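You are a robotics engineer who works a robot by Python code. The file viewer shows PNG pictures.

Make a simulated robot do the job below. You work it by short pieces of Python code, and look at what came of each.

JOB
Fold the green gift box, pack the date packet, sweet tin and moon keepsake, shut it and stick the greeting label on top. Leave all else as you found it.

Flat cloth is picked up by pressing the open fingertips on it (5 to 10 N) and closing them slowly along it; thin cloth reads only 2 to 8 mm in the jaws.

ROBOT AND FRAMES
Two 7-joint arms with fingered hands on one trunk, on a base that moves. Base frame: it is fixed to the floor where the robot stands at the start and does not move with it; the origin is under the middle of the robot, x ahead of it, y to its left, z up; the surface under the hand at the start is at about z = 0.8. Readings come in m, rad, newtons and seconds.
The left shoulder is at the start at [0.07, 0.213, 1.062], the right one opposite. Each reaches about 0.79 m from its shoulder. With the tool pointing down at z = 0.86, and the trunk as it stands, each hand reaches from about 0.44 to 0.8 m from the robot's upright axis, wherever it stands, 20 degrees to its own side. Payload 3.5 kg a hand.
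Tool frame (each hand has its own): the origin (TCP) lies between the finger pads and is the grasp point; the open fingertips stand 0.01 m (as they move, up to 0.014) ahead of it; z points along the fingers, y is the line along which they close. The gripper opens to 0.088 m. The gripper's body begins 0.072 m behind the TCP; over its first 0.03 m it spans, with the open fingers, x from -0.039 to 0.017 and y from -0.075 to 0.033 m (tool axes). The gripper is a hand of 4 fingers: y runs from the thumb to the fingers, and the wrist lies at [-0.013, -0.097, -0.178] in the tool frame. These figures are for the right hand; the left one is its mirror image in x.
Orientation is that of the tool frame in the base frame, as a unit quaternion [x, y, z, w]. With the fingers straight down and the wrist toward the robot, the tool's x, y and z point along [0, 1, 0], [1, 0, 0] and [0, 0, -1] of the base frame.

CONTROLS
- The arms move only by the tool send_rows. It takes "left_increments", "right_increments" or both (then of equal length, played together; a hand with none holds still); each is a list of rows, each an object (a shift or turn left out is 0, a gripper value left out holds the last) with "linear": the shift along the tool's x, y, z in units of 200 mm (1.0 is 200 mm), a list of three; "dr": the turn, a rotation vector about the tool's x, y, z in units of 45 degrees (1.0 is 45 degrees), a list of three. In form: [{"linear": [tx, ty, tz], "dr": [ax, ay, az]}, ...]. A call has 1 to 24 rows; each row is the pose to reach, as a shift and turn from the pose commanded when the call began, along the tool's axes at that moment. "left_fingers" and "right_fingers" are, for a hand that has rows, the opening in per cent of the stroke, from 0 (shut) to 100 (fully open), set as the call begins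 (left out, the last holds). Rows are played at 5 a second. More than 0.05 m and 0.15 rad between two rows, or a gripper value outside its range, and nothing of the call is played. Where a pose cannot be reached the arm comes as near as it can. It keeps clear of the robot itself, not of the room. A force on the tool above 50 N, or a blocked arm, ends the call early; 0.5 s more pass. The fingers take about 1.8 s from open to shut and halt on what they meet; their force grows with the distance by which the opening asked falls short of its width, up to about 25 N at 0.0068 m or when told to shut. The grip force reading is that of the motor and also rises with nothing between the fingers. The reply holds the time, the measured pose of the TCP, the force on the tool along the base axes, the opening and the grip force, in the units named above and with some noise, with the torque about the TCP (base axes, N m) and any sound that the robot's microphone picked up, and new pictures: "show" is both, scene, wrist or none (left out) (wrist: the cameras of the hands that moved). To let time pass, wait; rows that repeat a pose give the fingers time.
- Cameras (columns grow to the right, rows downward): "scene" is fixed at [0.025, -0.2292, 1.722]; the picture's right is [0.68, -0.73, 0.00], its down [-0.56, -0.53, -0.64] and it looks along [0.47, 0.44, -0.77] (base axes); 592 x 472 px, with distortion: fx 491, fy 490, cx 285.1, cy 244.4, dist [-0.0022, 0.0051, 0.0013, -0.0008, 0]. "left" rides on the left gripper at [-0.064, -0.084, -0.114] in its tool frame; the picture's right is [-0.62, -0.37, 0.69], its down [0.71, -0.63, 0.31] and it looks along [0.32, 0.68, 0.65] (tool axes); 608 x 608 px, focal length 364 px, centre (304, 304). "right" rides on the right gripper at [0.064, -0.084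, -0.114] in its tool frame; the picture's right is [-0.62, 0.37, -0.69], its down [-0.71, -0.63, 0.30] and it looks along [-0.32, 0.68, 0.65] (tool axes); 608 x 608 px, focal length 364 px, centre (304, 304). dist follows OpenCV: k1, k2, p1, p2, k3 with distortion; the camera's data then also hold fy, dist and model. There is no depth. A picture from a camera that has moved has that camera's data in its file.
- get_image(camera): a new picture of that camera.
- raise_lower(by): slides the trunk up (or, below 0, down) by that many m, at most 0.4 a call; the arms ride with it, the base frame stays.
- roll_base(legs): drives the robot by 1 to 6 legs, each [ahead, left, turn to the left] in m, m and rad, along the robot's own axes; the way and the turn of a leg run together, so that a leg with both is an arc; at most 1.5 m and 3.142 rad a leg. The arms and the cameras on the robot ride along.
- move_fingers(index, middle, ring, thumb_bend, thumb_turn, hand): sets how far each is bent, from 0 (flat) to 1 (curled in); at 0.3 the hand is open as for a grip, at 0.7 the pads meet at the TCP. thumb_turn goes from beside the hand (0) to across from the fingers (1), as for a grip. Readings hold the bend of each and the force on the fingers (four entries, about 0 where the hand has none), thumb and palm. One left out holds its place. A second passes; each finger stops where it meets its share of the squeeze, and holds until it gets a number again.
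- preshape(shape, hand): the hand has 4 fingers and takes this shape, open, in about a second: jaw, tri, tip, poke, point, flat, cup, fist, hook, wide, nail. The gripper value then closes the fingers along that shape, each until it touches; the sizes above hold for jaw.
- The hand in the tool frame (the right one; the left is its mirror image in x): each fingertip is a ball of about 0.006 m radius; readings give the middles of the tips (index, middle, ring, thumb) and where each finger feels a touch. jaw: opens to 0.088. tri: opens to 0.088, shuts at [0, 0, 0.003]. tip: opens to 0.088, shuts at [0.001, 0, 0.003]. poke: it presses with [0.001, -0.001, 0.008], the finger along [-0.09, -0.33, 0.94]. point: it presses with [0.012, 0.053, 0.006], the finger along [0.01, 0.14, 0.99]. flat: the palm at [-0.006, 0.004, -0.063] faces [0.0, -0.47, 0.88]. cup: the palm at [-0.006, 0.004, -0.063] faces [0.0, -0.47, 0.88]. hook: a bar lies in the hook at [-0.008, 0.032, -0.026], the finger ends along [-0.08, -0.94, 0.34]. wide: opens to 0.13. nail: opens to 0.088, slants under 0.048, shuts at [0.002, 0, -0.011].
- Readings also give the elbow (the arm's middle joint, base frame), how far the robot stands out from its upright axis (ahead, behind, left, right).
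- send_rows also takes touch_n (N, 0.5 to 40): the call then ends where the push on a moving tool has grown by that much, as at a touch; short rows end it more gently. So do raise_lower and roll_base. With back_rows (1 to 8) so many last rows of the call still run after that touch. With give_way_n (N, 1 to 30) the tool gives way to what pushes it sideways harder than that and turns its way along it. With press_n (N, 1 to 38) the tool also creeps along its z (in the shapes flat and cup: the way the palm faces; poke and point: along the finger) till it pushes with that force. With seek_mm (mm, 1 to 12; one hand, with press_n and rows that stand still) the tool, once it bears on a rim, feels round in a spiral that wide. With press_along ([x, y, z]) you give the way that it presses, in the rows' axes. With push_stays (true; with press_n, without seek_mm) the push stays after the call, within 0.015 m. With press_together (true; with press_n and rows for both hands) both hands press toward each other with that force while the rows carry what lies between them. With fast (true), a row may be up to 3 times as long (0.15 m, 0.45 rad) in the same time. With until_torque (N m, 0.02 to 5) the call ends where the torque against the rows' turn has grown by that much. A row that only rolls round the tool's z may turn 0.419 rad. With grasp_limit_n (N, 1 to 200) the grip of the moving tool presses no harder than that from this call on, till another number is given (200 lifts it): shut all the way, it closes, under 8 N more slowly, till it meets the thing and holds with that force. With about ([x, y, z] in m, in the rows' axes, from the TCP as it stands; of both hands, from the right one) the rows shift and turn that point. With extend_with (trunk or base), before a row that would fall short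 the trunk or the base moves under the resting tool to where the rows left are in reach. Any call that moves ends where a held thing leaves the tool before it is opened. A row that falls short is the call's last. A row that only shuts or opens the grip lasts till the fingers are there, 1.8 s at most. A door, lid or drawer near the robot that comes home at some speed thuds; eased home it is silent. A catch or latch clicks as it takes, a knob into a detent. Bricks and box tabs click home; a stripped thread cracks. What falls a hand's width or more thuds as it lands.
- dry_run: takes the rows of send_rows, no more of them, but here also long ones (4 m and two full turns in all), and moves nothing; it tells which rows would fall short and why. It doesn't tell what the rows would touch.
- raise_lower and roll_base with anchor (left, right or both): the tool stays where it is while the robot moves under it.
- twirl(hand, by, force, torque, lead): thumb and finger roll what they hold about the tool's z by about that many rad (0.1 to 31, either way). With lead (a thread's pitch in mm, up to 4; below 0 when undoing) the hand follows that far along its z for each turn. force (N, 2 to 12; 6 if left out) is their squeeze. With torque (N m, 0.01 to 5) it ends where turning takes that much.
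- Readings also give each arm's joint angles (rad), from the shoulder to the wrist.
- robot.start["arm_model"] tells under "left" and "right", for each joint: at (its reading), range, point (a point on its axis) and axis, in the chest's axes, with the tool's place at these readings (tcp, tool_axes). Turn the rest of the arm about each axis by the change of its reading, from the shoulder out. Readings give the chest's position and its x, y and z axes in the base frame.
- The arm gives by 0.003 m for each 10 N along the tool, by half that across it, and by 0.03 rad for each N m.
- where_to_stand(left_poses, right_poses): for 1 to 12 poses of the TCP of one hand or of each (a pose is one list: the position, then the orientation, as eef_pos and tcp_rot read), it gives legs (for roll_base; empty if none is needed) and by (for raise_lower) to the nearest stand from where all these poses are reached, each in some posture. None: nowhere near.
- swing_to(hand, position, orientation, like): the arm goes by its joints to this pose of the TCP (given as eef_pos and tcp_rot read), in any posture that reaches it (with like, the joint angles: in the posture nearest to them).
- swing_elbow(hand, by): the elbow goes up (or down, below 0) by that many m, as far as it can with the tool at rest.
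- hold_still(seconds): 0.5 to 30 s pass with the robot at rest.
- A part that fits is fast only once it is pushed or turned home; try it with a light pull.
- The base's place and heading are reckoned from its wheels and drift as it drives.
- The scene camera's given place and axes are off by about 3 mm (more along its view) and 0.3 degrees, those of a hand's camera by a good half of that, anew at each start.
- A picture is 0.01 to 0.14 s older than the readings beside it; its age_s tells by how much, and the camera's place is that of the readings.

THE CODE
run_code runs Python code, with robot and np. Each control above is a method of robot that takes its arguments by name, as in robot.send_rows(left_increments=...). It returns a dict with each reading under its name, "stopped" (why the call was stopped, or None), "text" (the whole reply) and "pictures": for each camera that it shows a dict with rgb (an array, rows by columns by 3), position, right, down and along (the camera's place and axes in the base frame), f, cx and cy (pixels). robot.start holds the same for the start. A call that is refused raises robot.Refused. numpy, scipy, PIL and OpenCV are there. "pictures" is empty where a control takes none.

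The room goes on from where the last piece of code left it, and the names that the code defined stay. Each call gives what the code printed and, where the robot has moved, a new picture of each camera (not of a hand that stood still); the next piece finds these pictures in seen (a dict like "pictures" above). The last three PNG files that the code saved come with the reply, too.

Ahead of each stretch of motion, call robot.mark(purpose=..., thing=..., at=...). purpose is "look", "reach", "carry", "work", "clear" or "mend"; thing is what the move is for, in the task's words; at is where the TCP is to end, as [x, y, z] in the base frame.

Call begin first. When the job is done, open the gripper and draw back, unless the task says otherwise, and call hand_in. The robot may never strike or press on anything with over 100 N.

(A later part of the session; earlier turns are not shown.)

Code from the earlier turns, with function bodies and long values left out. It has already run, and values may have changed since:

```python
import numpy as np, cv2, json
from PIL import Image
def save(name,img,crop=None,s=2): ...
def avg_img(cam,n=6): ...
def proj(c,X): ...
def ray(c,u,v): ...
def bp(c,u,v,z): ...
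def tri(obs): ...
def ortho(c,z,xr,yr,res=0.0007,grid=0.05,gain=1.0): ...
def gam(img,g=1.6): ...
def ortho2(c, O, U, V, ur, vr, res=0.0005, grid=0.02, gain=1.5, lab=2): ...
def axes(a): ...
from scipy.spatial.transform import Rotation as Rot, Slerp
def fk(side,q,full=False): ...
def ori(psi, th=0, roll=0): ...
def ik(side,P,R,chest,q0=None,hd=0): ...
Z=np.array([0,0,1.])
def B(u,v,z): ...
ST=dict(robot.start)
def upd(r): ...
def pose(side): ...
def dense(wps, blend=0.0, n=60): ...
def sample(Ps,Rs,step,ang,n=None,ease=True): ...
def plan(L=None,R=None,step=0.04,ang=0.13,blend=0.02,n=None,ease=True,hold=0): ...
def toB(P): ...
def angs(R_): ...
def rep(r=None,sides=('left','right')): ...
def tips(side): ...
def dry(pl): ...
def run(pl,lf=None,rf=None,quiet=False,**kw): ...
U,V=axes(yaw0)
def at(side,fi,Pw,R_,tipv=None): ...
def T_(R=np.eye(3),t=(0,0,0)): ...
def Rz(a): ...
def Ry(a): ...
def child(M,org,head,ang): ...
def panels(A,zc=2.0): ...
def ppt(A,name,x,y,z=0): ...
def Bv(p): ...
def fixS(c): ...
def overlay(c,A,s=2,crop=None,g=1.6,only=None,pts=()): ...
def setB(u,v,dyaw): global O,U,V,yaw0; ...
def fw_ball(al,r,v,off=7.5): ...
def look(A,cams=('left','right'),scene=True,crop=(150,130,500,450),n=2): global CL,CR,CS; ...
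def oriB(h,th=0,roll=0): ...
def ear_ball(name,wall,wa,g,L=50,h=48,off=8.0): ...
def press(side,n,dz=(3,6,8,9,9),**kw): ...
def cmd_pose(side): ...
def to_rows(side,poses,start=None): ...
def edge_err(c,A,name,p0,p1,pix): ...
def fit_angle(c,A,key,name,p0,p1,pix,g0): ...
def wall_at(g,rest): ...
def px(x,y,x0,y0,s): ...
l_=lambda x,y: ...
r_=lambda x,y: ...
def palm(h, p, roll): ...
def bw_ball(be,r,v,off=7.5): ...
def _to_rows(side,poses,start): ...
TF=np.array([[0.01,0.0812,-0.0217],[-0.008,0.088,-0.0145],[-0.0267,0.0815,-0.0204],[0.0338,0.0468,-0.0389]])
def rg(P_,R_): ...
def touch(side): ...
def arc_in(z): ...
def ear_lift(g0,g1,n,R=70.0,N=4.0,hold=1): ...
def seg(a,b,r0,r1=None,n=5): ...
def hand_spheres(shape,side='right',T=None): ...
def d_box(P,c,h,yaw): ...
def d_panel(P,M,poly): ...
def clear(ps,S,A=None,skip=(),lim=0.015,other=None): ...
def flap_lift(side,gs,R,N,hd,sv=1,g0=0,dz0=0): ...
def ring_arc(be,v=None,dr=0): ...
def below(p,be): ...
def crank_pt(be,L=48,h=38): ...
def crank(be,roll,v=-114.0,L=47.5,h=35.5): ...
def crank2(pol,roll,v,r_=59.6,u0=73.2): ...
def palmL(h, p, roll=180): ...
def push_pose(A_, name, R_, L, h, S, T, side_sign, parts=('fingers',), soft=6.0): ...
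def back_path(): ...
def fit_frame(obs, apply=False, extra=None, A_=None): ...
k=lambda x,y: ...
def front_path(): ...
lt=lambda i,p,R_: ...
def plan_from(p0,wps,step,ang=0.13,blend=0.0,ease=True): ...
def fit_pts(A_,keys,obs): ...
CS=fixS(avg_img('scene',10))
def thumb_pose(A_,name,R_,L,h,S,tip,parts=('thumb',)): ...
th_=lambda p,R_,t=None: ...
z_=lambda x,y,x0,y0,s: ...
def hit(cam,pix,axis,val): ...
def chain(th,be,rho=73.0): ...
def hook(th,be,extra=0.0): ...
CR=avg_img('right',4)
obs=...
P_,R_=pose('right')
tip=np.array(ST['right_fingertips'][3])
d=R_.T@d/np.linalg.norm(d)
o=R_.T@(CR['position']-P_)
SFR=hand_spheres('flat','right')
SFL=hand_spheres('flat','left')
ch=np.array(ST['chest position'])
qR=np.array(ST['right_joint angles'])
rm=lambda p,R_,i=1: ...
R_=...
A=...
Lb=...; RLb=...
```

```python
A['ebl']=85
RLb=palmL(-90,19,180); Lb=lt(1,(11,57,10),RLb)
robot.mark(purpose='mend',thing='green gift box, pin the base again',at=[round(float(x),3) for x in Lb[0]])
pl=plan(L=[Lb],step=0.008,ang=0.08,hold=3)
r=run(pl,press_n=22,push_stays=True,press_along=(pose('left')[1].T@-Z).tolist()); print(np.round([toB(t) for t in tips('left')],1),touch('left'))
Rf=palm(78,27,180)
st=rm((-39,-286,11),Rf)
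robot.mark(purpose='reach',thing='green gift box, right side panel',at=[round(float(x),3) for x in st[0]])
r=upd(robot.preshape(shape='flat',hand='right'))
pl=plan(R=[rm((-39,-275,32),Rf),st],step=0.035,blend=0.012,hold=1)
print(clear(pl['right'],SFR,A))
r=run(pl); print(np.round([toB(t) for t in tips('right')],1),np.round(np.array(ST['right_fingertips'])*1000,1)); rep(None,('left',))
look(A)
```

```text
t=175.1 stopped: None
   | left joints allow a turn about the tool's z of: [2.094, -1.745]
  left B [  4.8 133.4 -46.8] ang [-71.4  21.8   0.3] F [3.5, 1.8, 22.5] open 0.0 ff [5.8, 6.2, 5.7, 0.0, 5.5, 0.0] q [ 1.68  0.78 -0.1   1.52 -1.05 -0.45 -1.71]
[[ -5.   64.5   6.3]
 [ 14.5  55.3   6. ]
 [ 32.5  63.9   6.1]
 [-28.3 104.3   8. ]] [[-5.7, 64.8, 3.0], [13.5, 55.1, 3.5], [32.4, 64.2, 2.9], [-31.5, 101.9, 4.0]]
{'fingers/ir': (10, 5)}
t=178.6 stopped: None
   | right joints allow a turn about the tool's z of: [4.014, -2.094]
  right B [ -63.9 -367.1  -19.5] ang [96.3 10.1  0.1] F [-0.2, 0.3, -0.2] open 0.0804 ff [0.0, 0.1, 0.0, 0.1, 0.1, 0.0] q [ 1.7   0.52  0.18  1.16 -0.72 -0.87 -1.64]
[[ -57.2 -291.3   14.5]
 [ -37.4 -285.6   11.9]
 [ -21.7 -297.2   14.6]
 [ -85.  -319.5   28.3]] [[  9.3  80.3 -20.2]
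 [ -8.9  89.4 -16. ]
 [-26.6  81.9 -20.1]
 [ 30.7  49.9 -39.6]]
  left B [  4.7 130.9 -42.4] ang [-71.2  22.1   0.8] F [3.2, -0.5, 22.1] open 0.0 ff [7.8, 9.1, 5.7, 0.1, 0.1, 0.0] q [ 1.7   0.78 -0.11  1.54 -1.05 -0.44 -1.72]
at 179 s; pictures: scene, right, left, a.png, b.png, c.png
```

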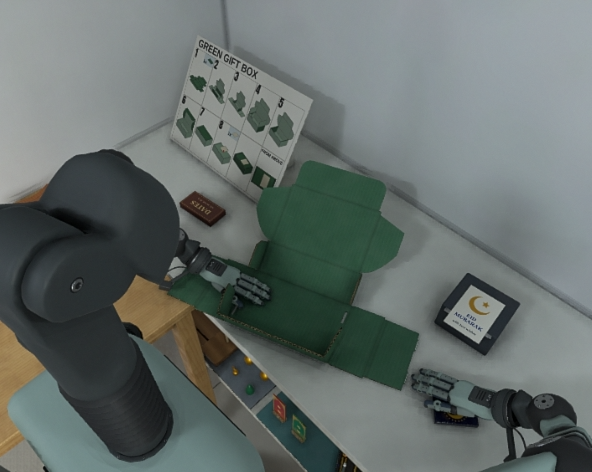

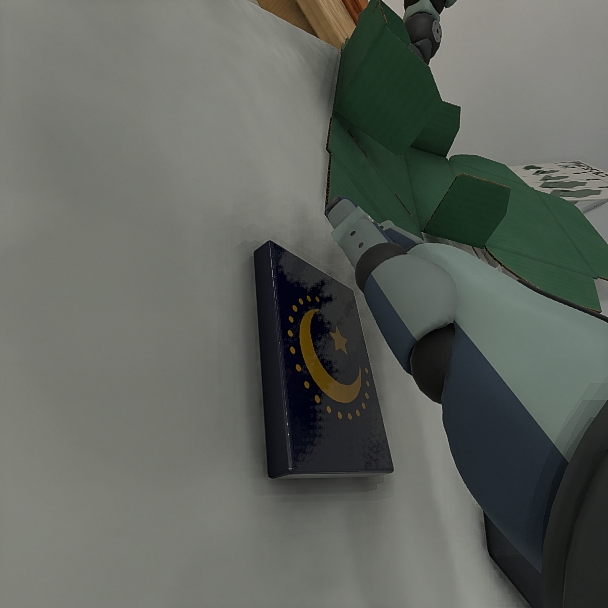

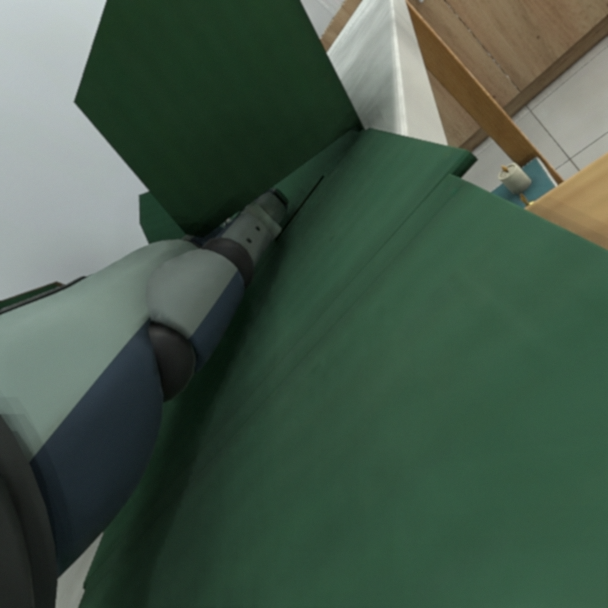

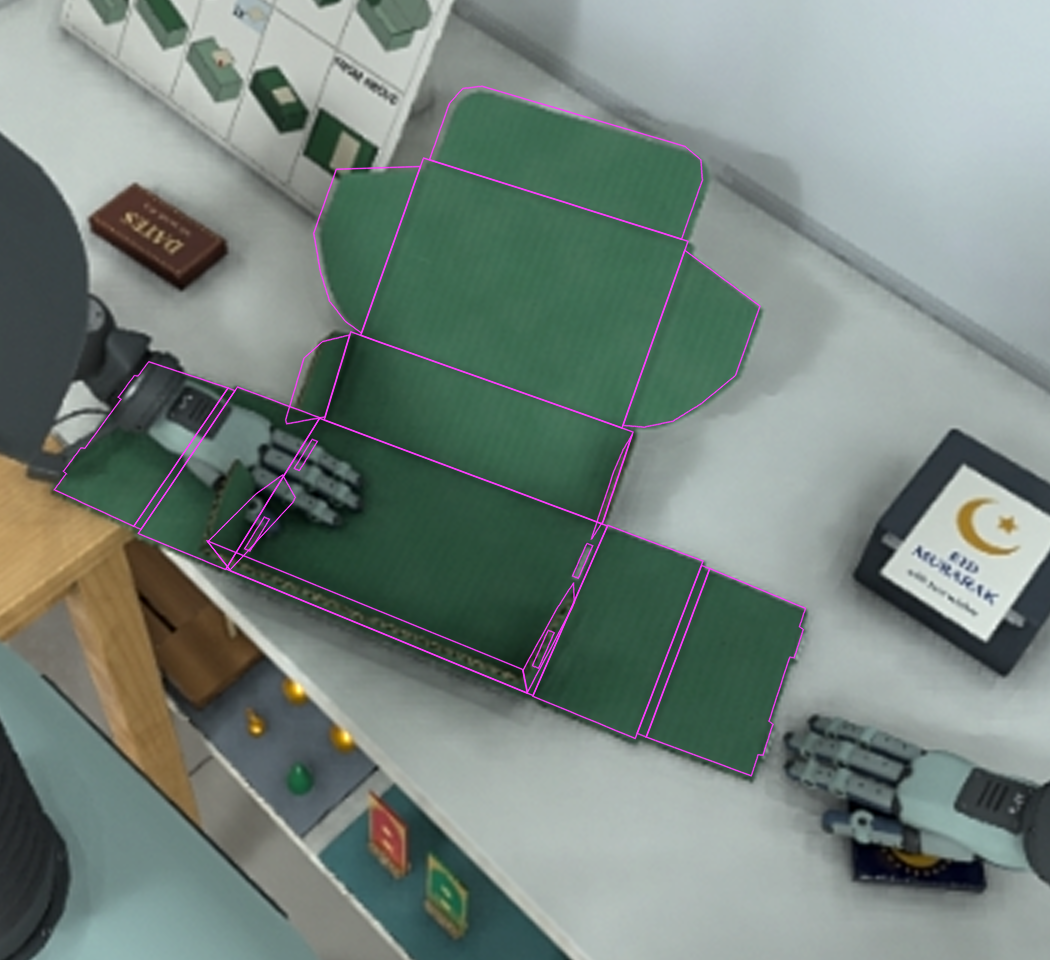

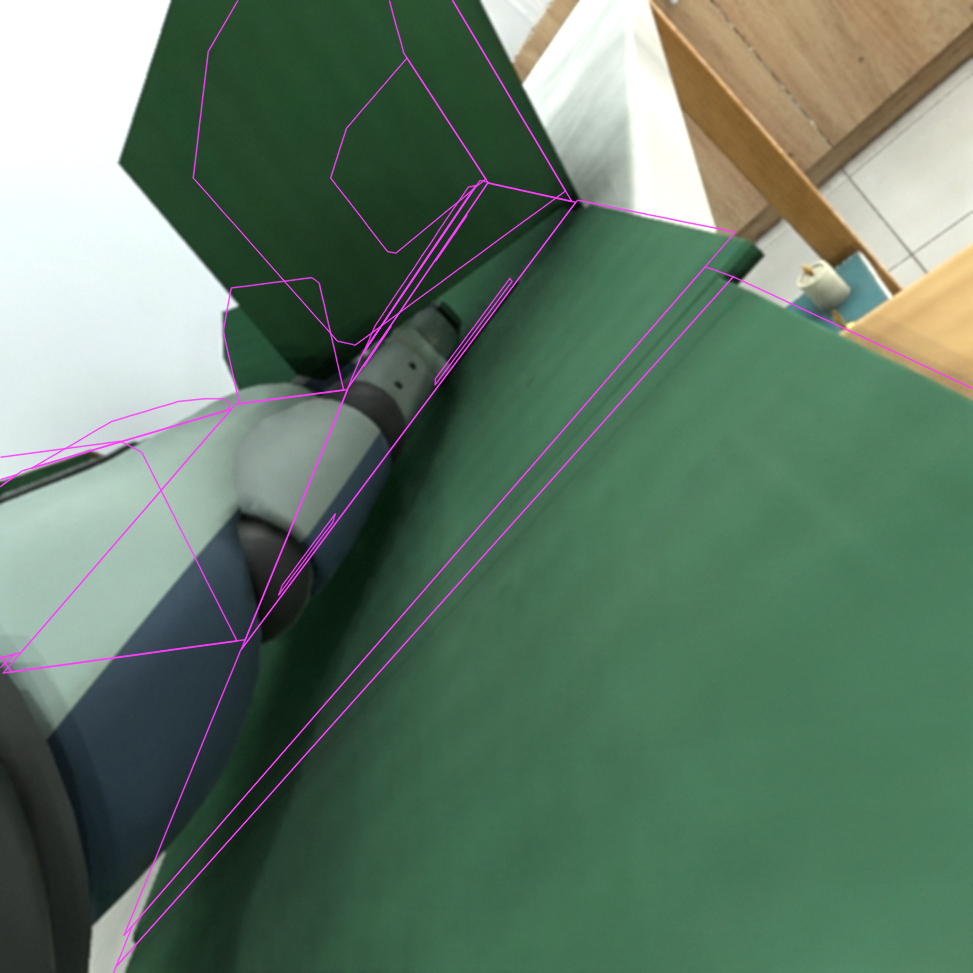

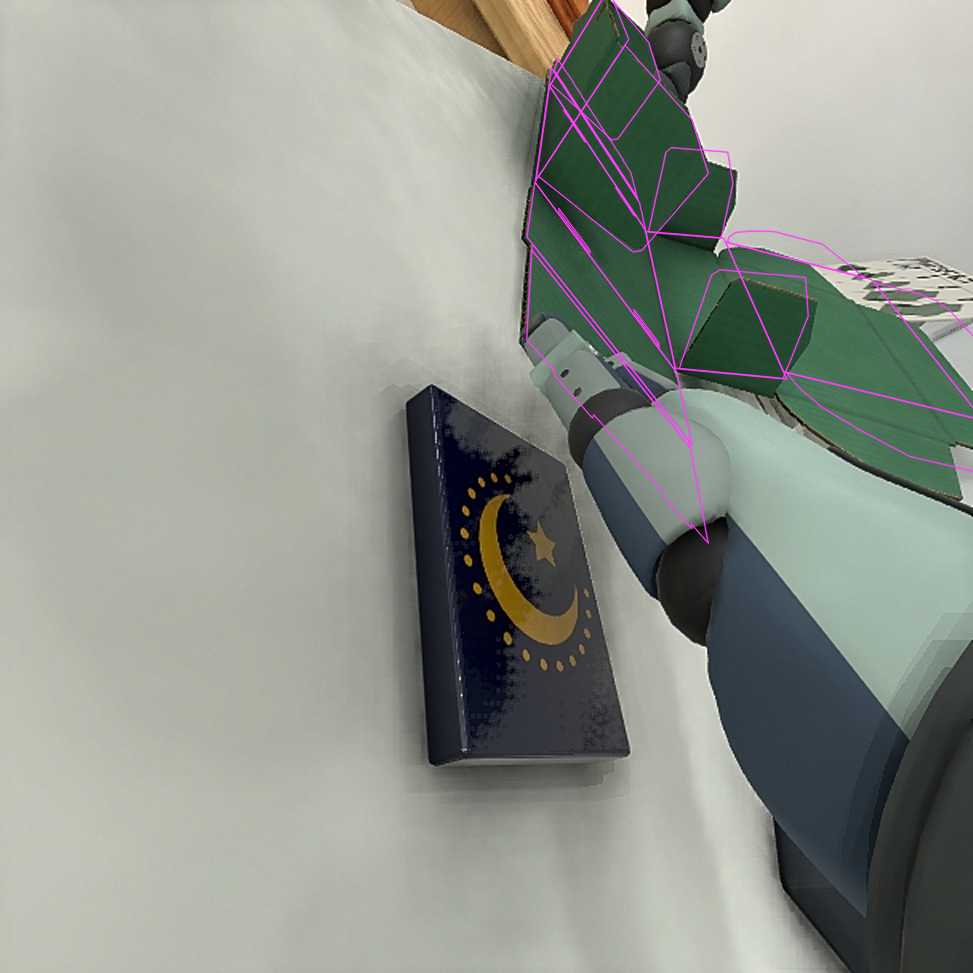

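```python
TM=np.array(ST['right_fingertips'][1]); rmm=lambda p,R_=Rf:(B(*p)-R_@TM,R_)
robot.mark(purpose='work',thing='green gift box, lift and crease the right side wall',at=[round(float(x),3) for x in rmm((-39,-82,114))[0]])
ps=[rmm(p) for p in [(-38.5,-282,7),(-39,-279,4.5),(-39,-276.5,4.0),(-39,-274.5,4.0),(-39,-273.5,4.0)]]
r=run({'right':ps}); print(np.round([toB(t) for t in tips('right')],1),touch('right'),np.round(np.array(ST['right_fingertips'][1])*1000,1))
```

```text
t=179.9 stopped: None
   | right joints allow a turn about the tool's z of: [5.934, -1.92]
  right B [ -65.2 -355.8  -27. ] ang [96.  10.9 -0.2] F [1.3, -3.9, 1.6] open 0.0804 ff [0.1, 4.2, 0.0, 0.1, 0.1, 0.0] q [ 1.69  0.51  0.18  1.18 -0.73 -0.83 -1.65]
[[ -58.3 -280.5    8. ]
 [ -38.4 -274.9    5.7]
 [ -22.9 -286.6    8.3]
 [ -91.8 -311.    20.9]] [None, [-37.9, -273.7, 3.0], None, None] [ -8.9  89.4 -16. ]
at 180 s; pictures: scene, right, left
```

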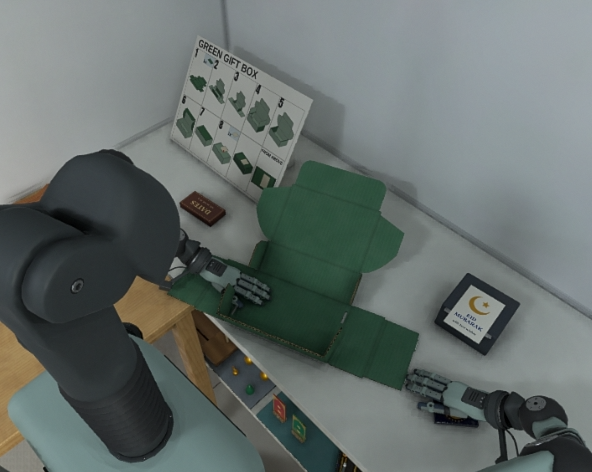

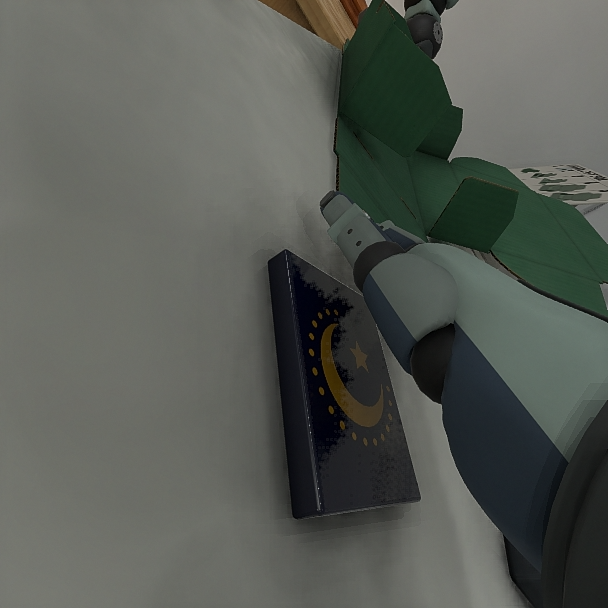

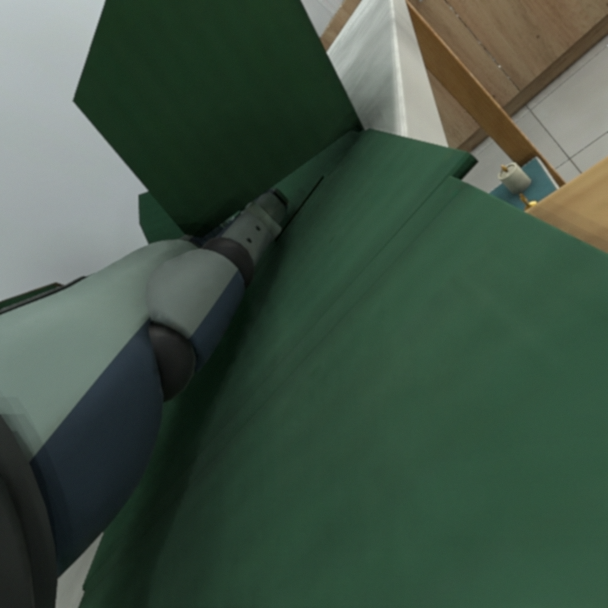

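```python
def arc_rows(seq,start):
    Pc,Rc=cmd_pose('right'); e0=chain(*start)
    return [(Pc+V*((chain(t_,b_)-e0)[0])/1000+Z*(chain(t_,b_)-e0)[1]/1000,Rc) for t_,b_ in seq]
def dirn(deg): return (pose('right')[1].T@(V*np.cos(np.radians(deg))-Z*np.sin(np.radians(deg)))).tolist()
def st_(): print('   tip',np.round(toB(tips('right')[1]),1),touch('right')[:3],'F(u,v,z)',np.round([np.dot(ST['right_force'],a) for a in (U,V,Z)],1))
held=lambda lim: max(ST['right_finger forces'][:3])>lim
ps=arc_rows([(0,b_) for b_ in (0.5,3,7,12,19,26)],(0,0)); ps=[(P_+V*0.0008,R_) for P_,R_ in ps]
r=run({'right':ps},press_n=6,press_along=dirn(8),quiet=True); print(r['stopped']); st_()
tp=toB(tips('right')[1]); stage=0
if held(2.5) and tp[1]<-258:
    ps=arc_rows([(0,b_) for b_ in (33,43,54,65,74,80)],(0,26))
    r=run({'right':ps},press_n=5.5,press_along=dirn(52),quiet=True); print(r['stopped']); st_(); stage=1
    if held(2.0):
        w=arc_rows([(8,84),(20,88),(33,90),(46,90),(58,88),(66,86)],(0,80))
        p2=plan_from(cmd_pose('right'),w,0.018,blend=0.006)
        r=run({'right':p2+[p2[-1]]*2},quiet=True); print(r['stopped']); st_(); stage=2
rep(); print(stage)
look({**A,'sr':66,'tr':43,'ir':43} if stage==2 else A,cams=('right',))
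```

```text
None
   tip [ -38.6 -256.4   38.4] [None, [-37.7, -255.3, 34.2], None] F(u,v,z) [-0.3  0.6 -0.6]
  left B [  4.4 131.3 -42.9] ang [-71.2  22.    0.9] F [2.7, 0.3, 21.3] open 0.0 ff [8.0, 10.0, 3.9, 0.0, 0.0, 0.1] q [ 1.7   0.78 -0.11  1.54 -1.05 -0.44 -1.72]
  right B [ -64.8 -337.5    4.5] ang [96.1 10.7 -0.3] F [-0.5, 0.5, -0.6] open 0.0804 ff [0.0, 0.1, 0.0, 0.0, 0.1, 0.1] q [ 1.83  0.48  0.11  1.33 -0.71 -0.78 -1.64]
0
at 182 s; pictures: scene, right, left, a.png, b.png
```

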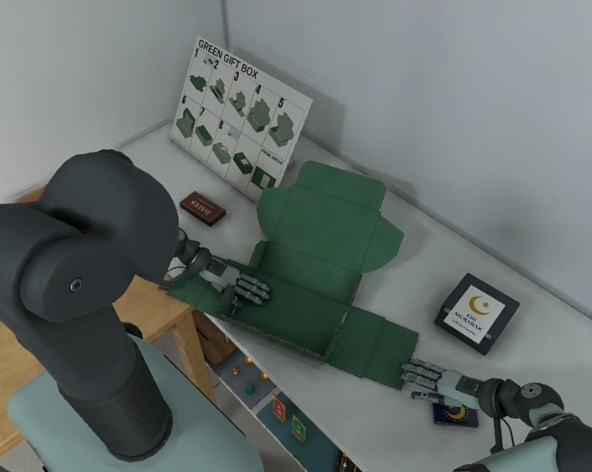

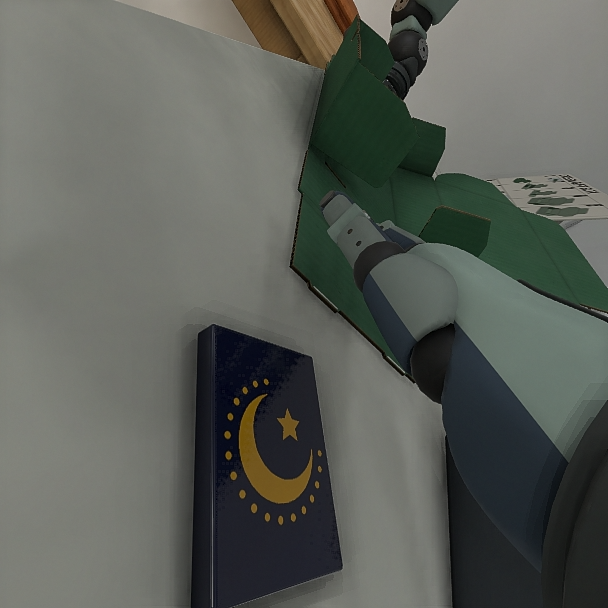

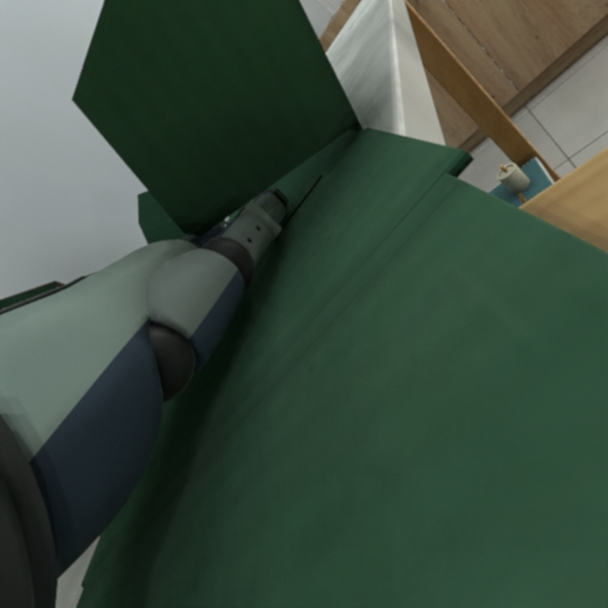

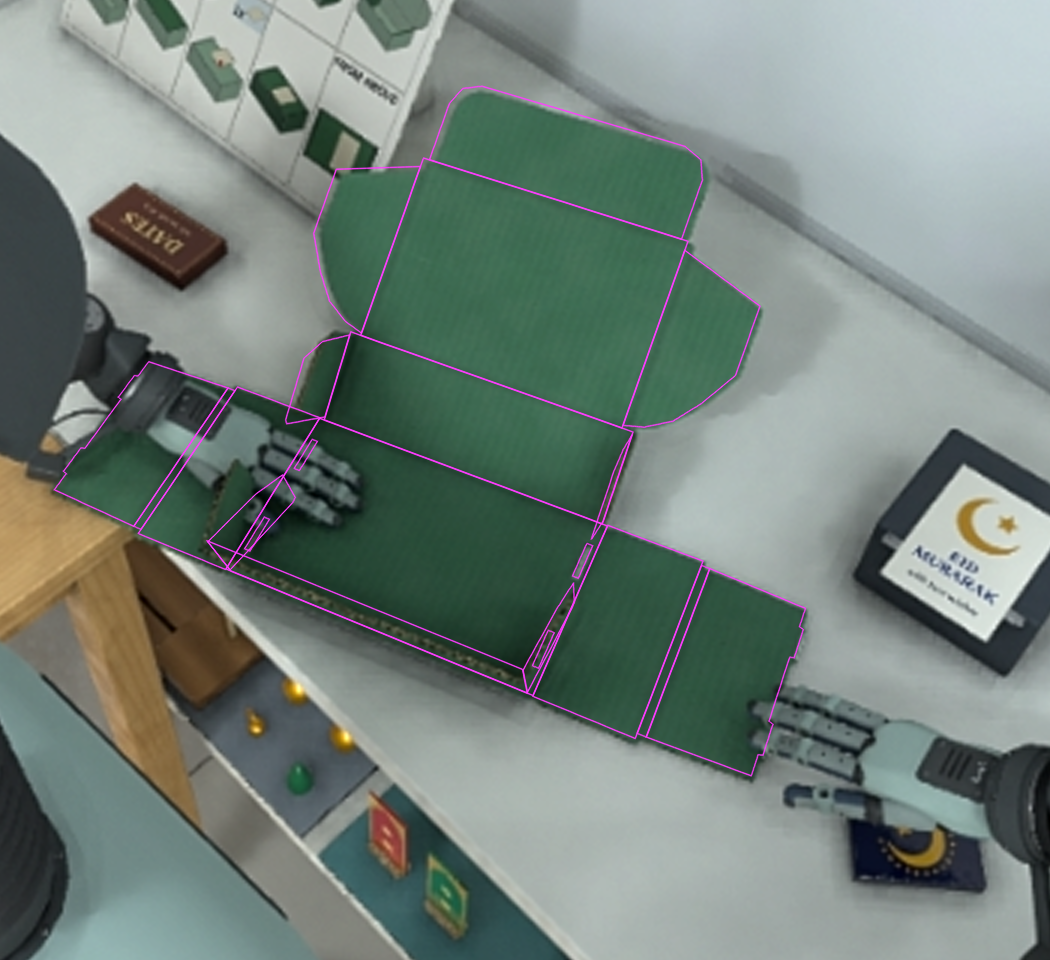

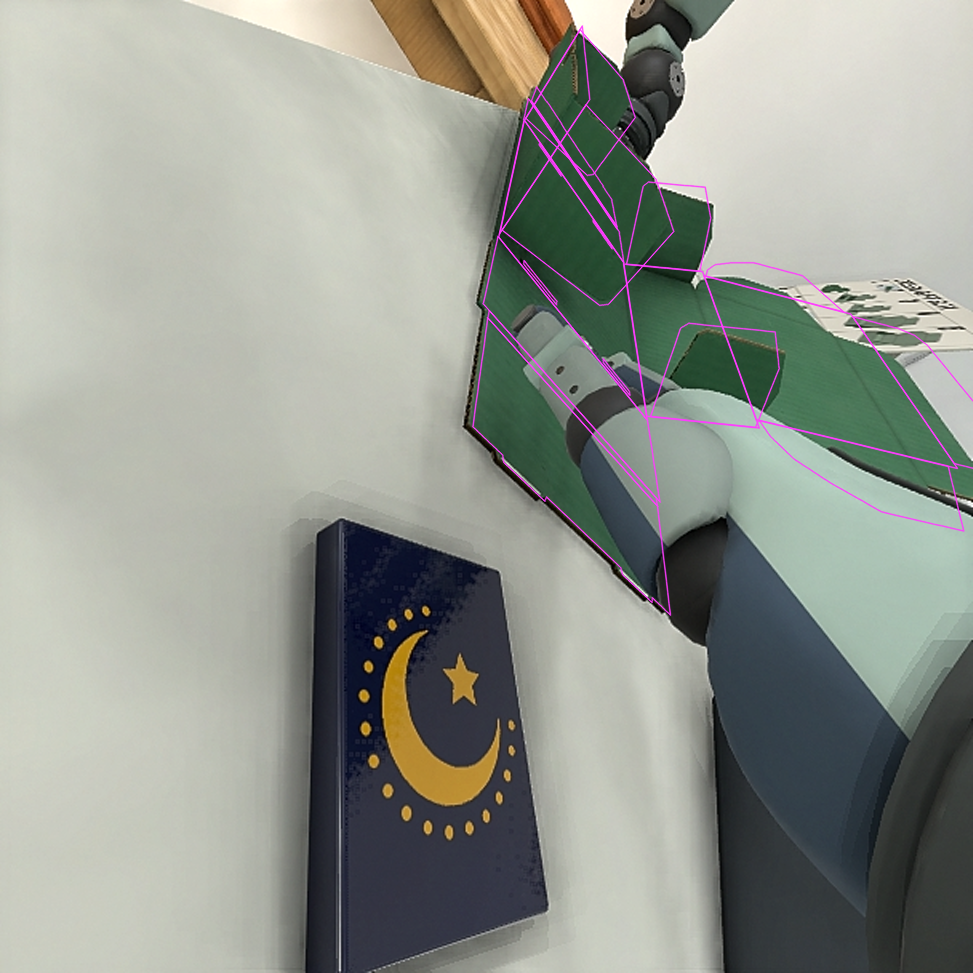

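```python
A=fit_pts({**A,'b':40,'f':70},['b','lid'],[(CR,k(783,352),'ebr',(69.5,54,0)),(CR,k(705,330),'ebr',(68.5,4,0)),(CR,k(762,428),'b',(72.5,-114.5,0)),(CS,z_(763,310,150,130,3),'dr',(64,116,0)),(CS,z_(433,163,150,130,3),'lid',(145,106,0))])
save('a.png',gam(CS['rgb'],1.2),(150,20,340,220),5)
for nm,pix in (('card bl',(171,141)),('card bottom',(254,200)),('card bottom2',(246,194))): print(nm,np.round(bp(CS,*pix,0.8),3))
d=ray(CS,312,99); print([np.round(CS['position']+d*(z-CS['position'][2])/d[2],3).tolist() for z in (0.95,1.0,1.05)])
for tilt in (0,11,15,20):
    Rt=Rot.from_euler('y',tilt,degrees=True)
    f_=lambda p:Bv(Rt.apply(p-np.array([74.5,0,0]))+[74.5,0,0])
    print(tilt,[np.round(f_(ppt(A,*a)),3).tolist() for a in (('dl',64,-116,0),('dl',64,-63,0),('dl',0,-138,0),('tuck',60,95,0))])
```

```text
{'b': np.float64(39.1), 'lid': np.float64(-8.3)} [[-0.5, -4.1], [-4.9, -1.1], [-6.9, 6.8], [-2.3, -0.4], [-2.1, 1.4]]
card bl [0.639 0.803 0.8  ]
card bottom [0.633 0.448 0.8  ]
card bottom2 [0.635 0.48  0.8  ]
[[0.912, 0.496, 0.95], [0.854, 0.449, 1.0], [0.796, 0.401, 1.05]]
0 [[0.607, 0.379, 0.907], [0.564, 0.365, 0.88], [0.645, 0.324, 0.919], [0.703, 0.332, 0.953]]
11 [[0.623, 0.385, 0.876], [0.576, 0.369, 0.858], [0.663, 0.33, 0.883], [0.727, 0.34, 0.906]]
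15 [[0.628, 0.386, 0.863], [0.58, 0.37, 0.849], [0.668, 0.332, 0.869], [0.733, 0.342, 0.888]]
20 [[0.633, 0.388, 0.848], [0.583, 0.371, 0.838], [0.673, 0.334, 0.852], [0.739, 0.344, 0.864]]
at 182 s; pictures: a.png
```

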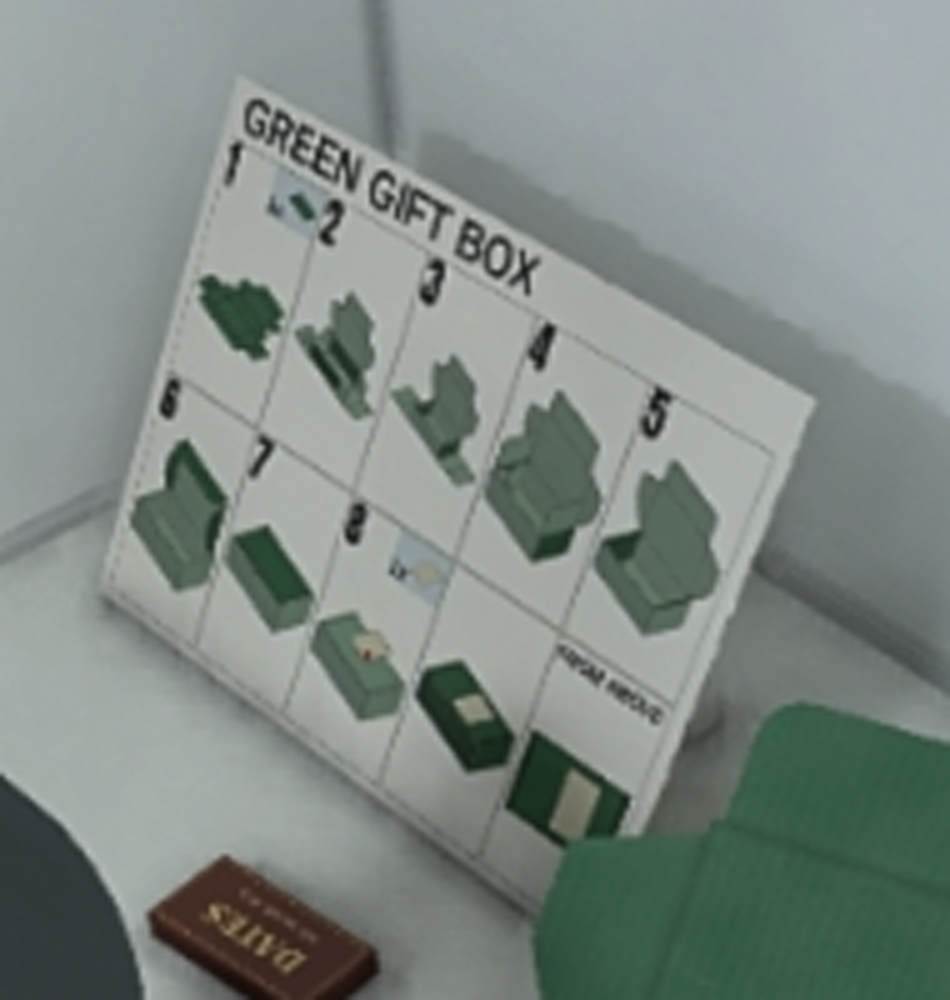

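```python
PL,RL_=pose('left'); print(np.round([toB(t) for t in tips('left')],1))
Rf=palm(78,24,175); rmm=lambda p,R_=Rf:(B(*p)-R_@TM,R_)
pl=plan(L=[(PL+Z*0.008,RL_),(PL+Z*0.025+U*0.005,RL_)],R=[rmm((-44,-284,26)),rmm((-46,-286,7))],step=0.01,blend=0.004,hold=1)
print(len(pl['left']),[np.round(toB(pl['right'][-1][0]+Rf@t)).tolist() for t in TF])
robot.mark(purpose='mend',thing='green gift box, tip the blank so the fingers get under the right side panel',at=[round(float(x),3) for x in rmm((-46,-286,7))[0]])
r=run(pl); print(np.round([toB(t) for t in tips('left')],1),touch('left'),np.round([toB(t) for t in tips('right')],1))
look(A)
```

```text
[[ -5.7  63.8   7. ]
 [ 13.3  53.5   6.3]
 [ 32.3  62.7   6.6]
 [-30.4 101.5  10.3]]
7 [[-66.0, -291.0, 12.0], [-47.0, -287.0, 5.0], [-31.0, -299.0, 8.0], [-98.0, -321.0, 23.0]]
t=184.2 stopped: None
   | left joints allow a turn about the tool's z of: [2.094, -1.745]
   | right joints allow a turn about the tool's z of: [6.109, -2.094]
  left B [  7.2 136.  -24.8] ang [-71.5  18.5   0.3] F [0.3, 0.5, 0.6] open 0.0 ff [0.0, 0.0, 0.1, 0.0, 0.0, 0.0] q [ 1.84  0.74 -0.21  1.64 -1.   -0.44 -1.72]
  right B [ -76.6 -364.9  -30.8] ang [94.5 13.2  4.7] F [0.4, -0.4, -0.1] open 0.0804 ff [0.0, 0.1, 0.0, 0.0, 0.1, 0.0] q [ 1.63  0.57  0.24  1.11 -0.75 -0.94 -1.57]
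[[ -2.6  65.7  21. ]
 [ 15.5  57.9  14.1]
 [ 34.4  65.4  20.6]
 [-27.6 103.1  28.2]] [[-2.7, 65.8, 17.2], [15.9, 56.3, 17.2], [34.0, 64.6, 18.4], None] [[ -65.  -292.1    8. ]
 [ -45.4 -287.     6.1]
 [ -29.9 -299.1    5.3]
 [ -98.3 -322.5   21.5]]
at 184 s; pictures: scene, right, left, a.png, b.png, c.png
```

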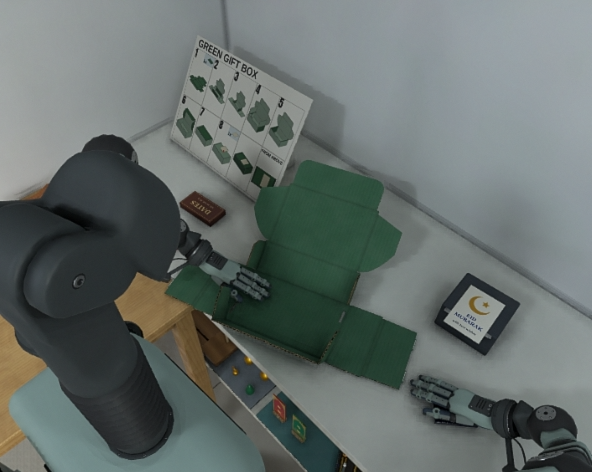

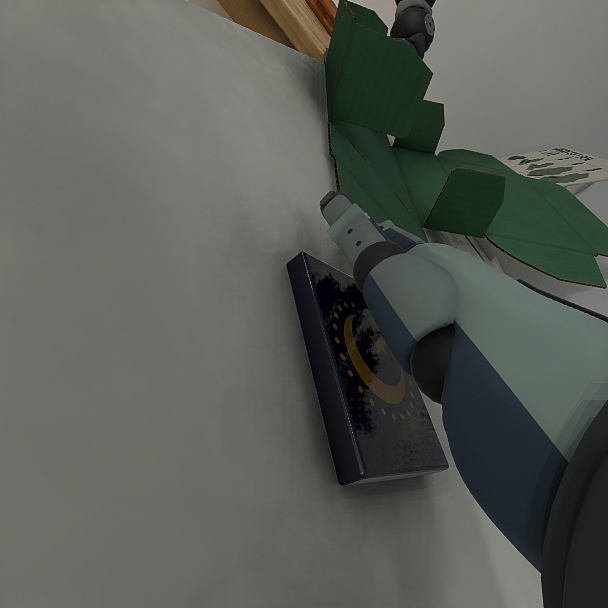

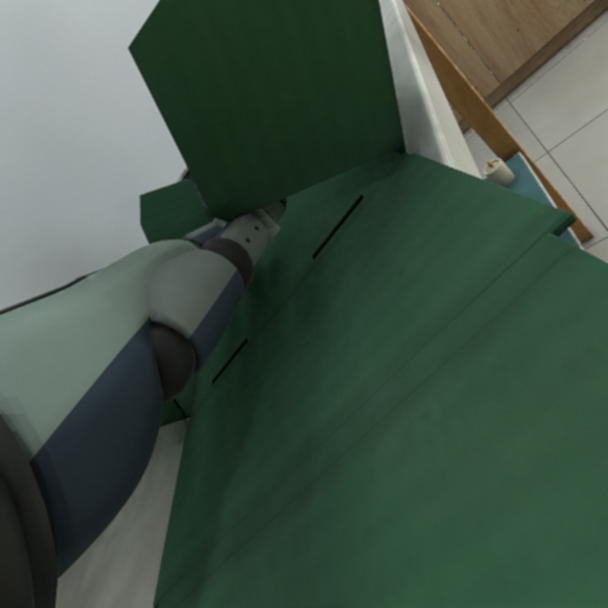

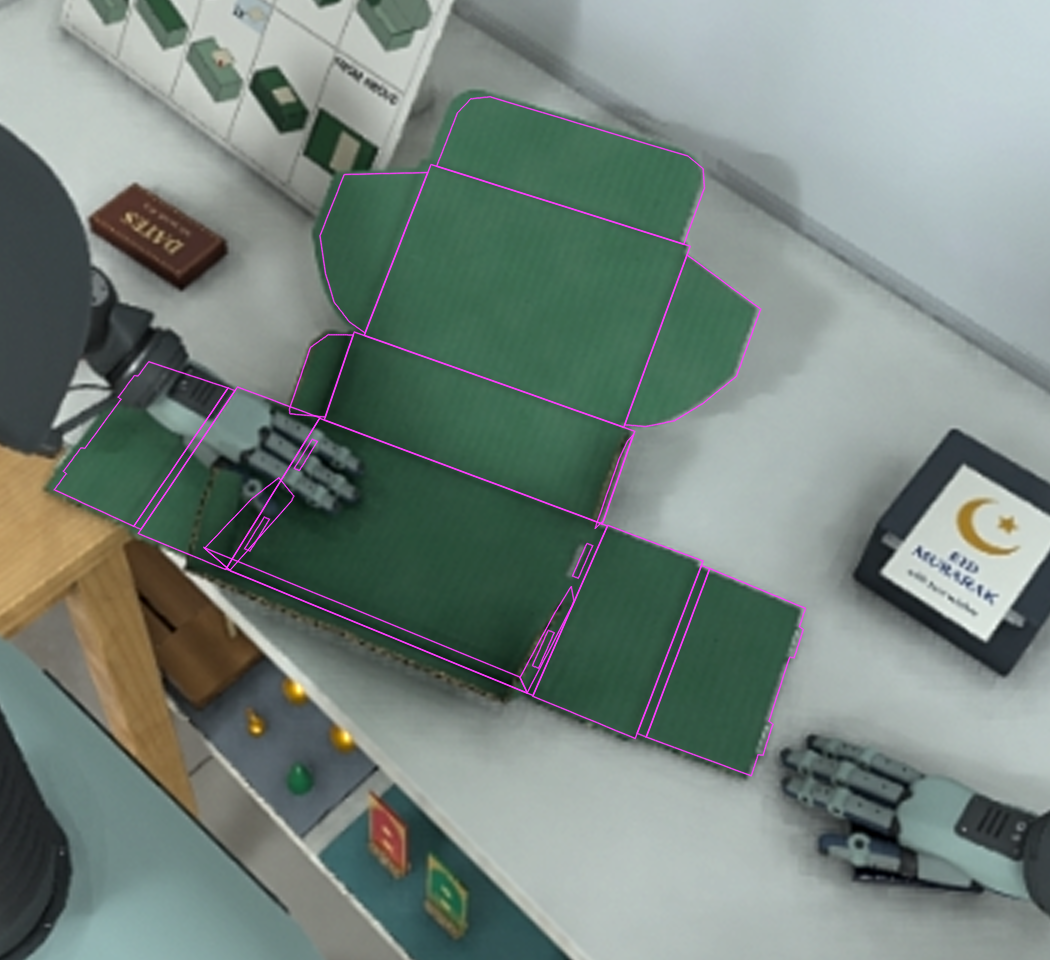

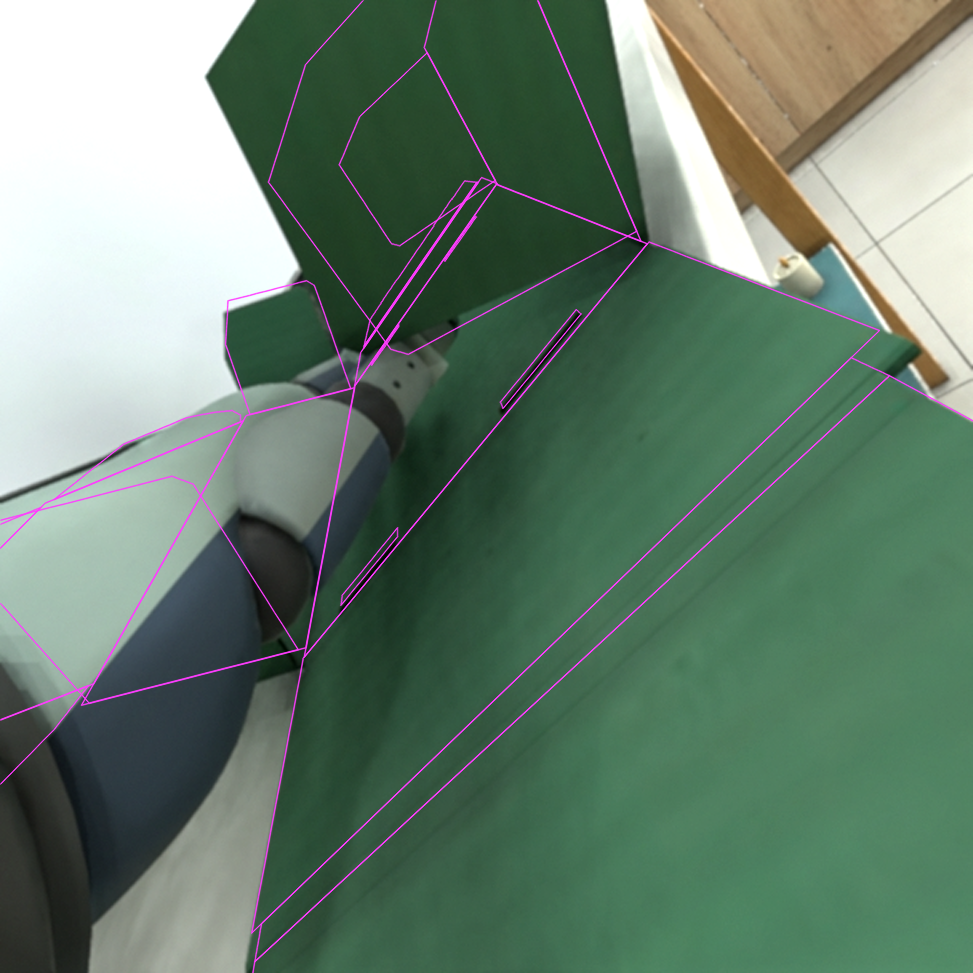

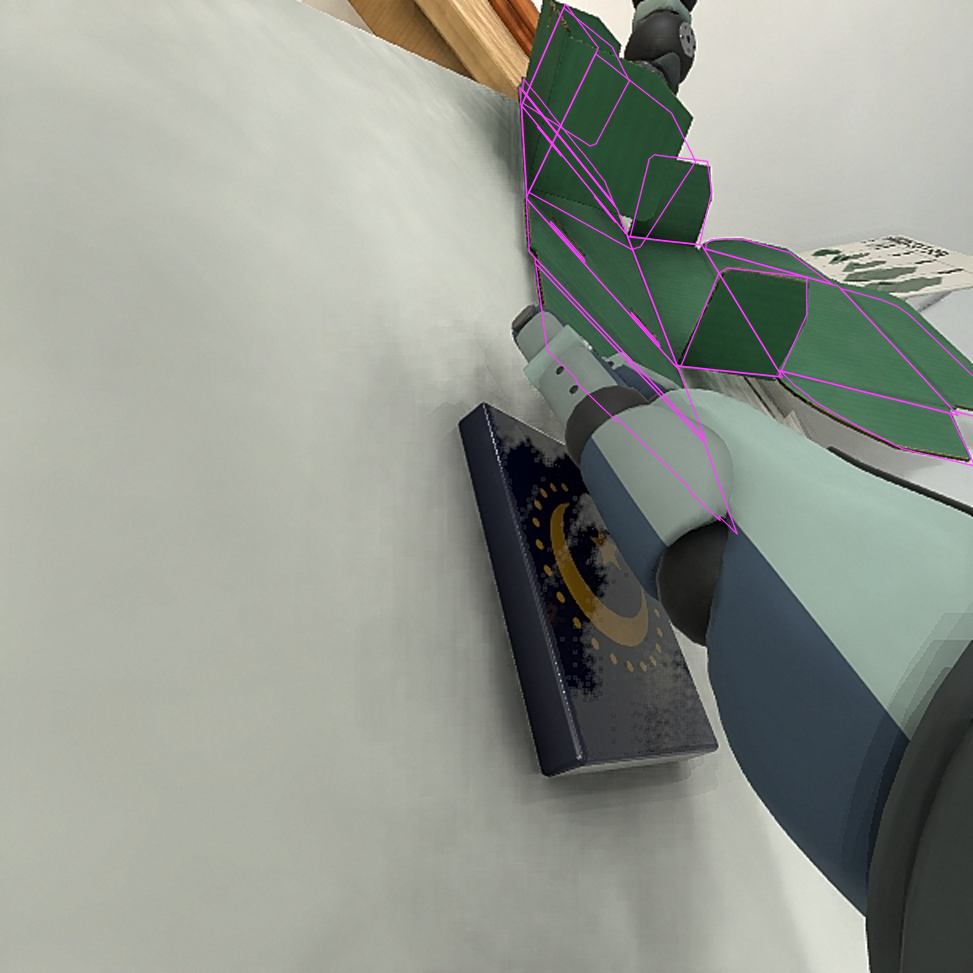

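```python
TT=np.array(ST['left_fingertips'][3]); Rt_=palmL(-90,15,183)
lth=lambda p,R_=Rt_:(B(*p)-R_@TT,R_)
w=[lth((-32,106,14)),lth((-48,109,12.5)),lth((-50,109,17)),lth((-45,109,40))]
print([np.round(toB(w[1][0]+Rt_@np.array(t))).tolist() for t in ST['left_fingertips']],clear([w[1]],SFL,{**A,'f':58,'efl':85},lim=0.008))
pl=plan(L=w,step=0.009,blend=0.003,hold=1); print(len(pl['left']))
r=run(pl); print(np.round([toB(t) for t in tips('left')],1),touch('left'))
look({**A,'f':55,'efl':85})
```

```text
[[-24.0, 71.0, 9.0], [-5.0, 62.0, 4.0], [13.0, 70.0, 10.0], [-48.0, 109.0, 12.0]] {'fingers/base': (-2, 0), 'fingers/efl': (4, 0), 'thumb/base': (3, 0), 'thumb/efl': (0, 0), 'thumb/sl': (3, 0), 'thumb/tl': (6, 0), 'thumb/il': (6, 0)}
9
t=186.2 stopped: None
   | left joints allow a turn about the tool's z of: [1.92, -1.745]
  left B [ -8.3 136.1 -14.1] ang [-72.4  22.4   2.8] F [0.4, -0.3, -0.7] open 0.0 ff [0.7, 0.1, 0.1, 0.0, 0.5, 0.1] q [ 1.86  0.78 -0.25  1.69 -1.07 -0.44 -1.8 ]
[[-21.5  69.4  36. ]
 [ -3.   60.8  35.3]
 [ 15.5  68.4  37.2]
 [-46.  107.6  39.5]] [[-23.5, 128.4, 60.0], None, None, [-52.2, 104.1, 34.9]]
at 186 s; pictures: scene, left, a.png, b.png, c.png
```

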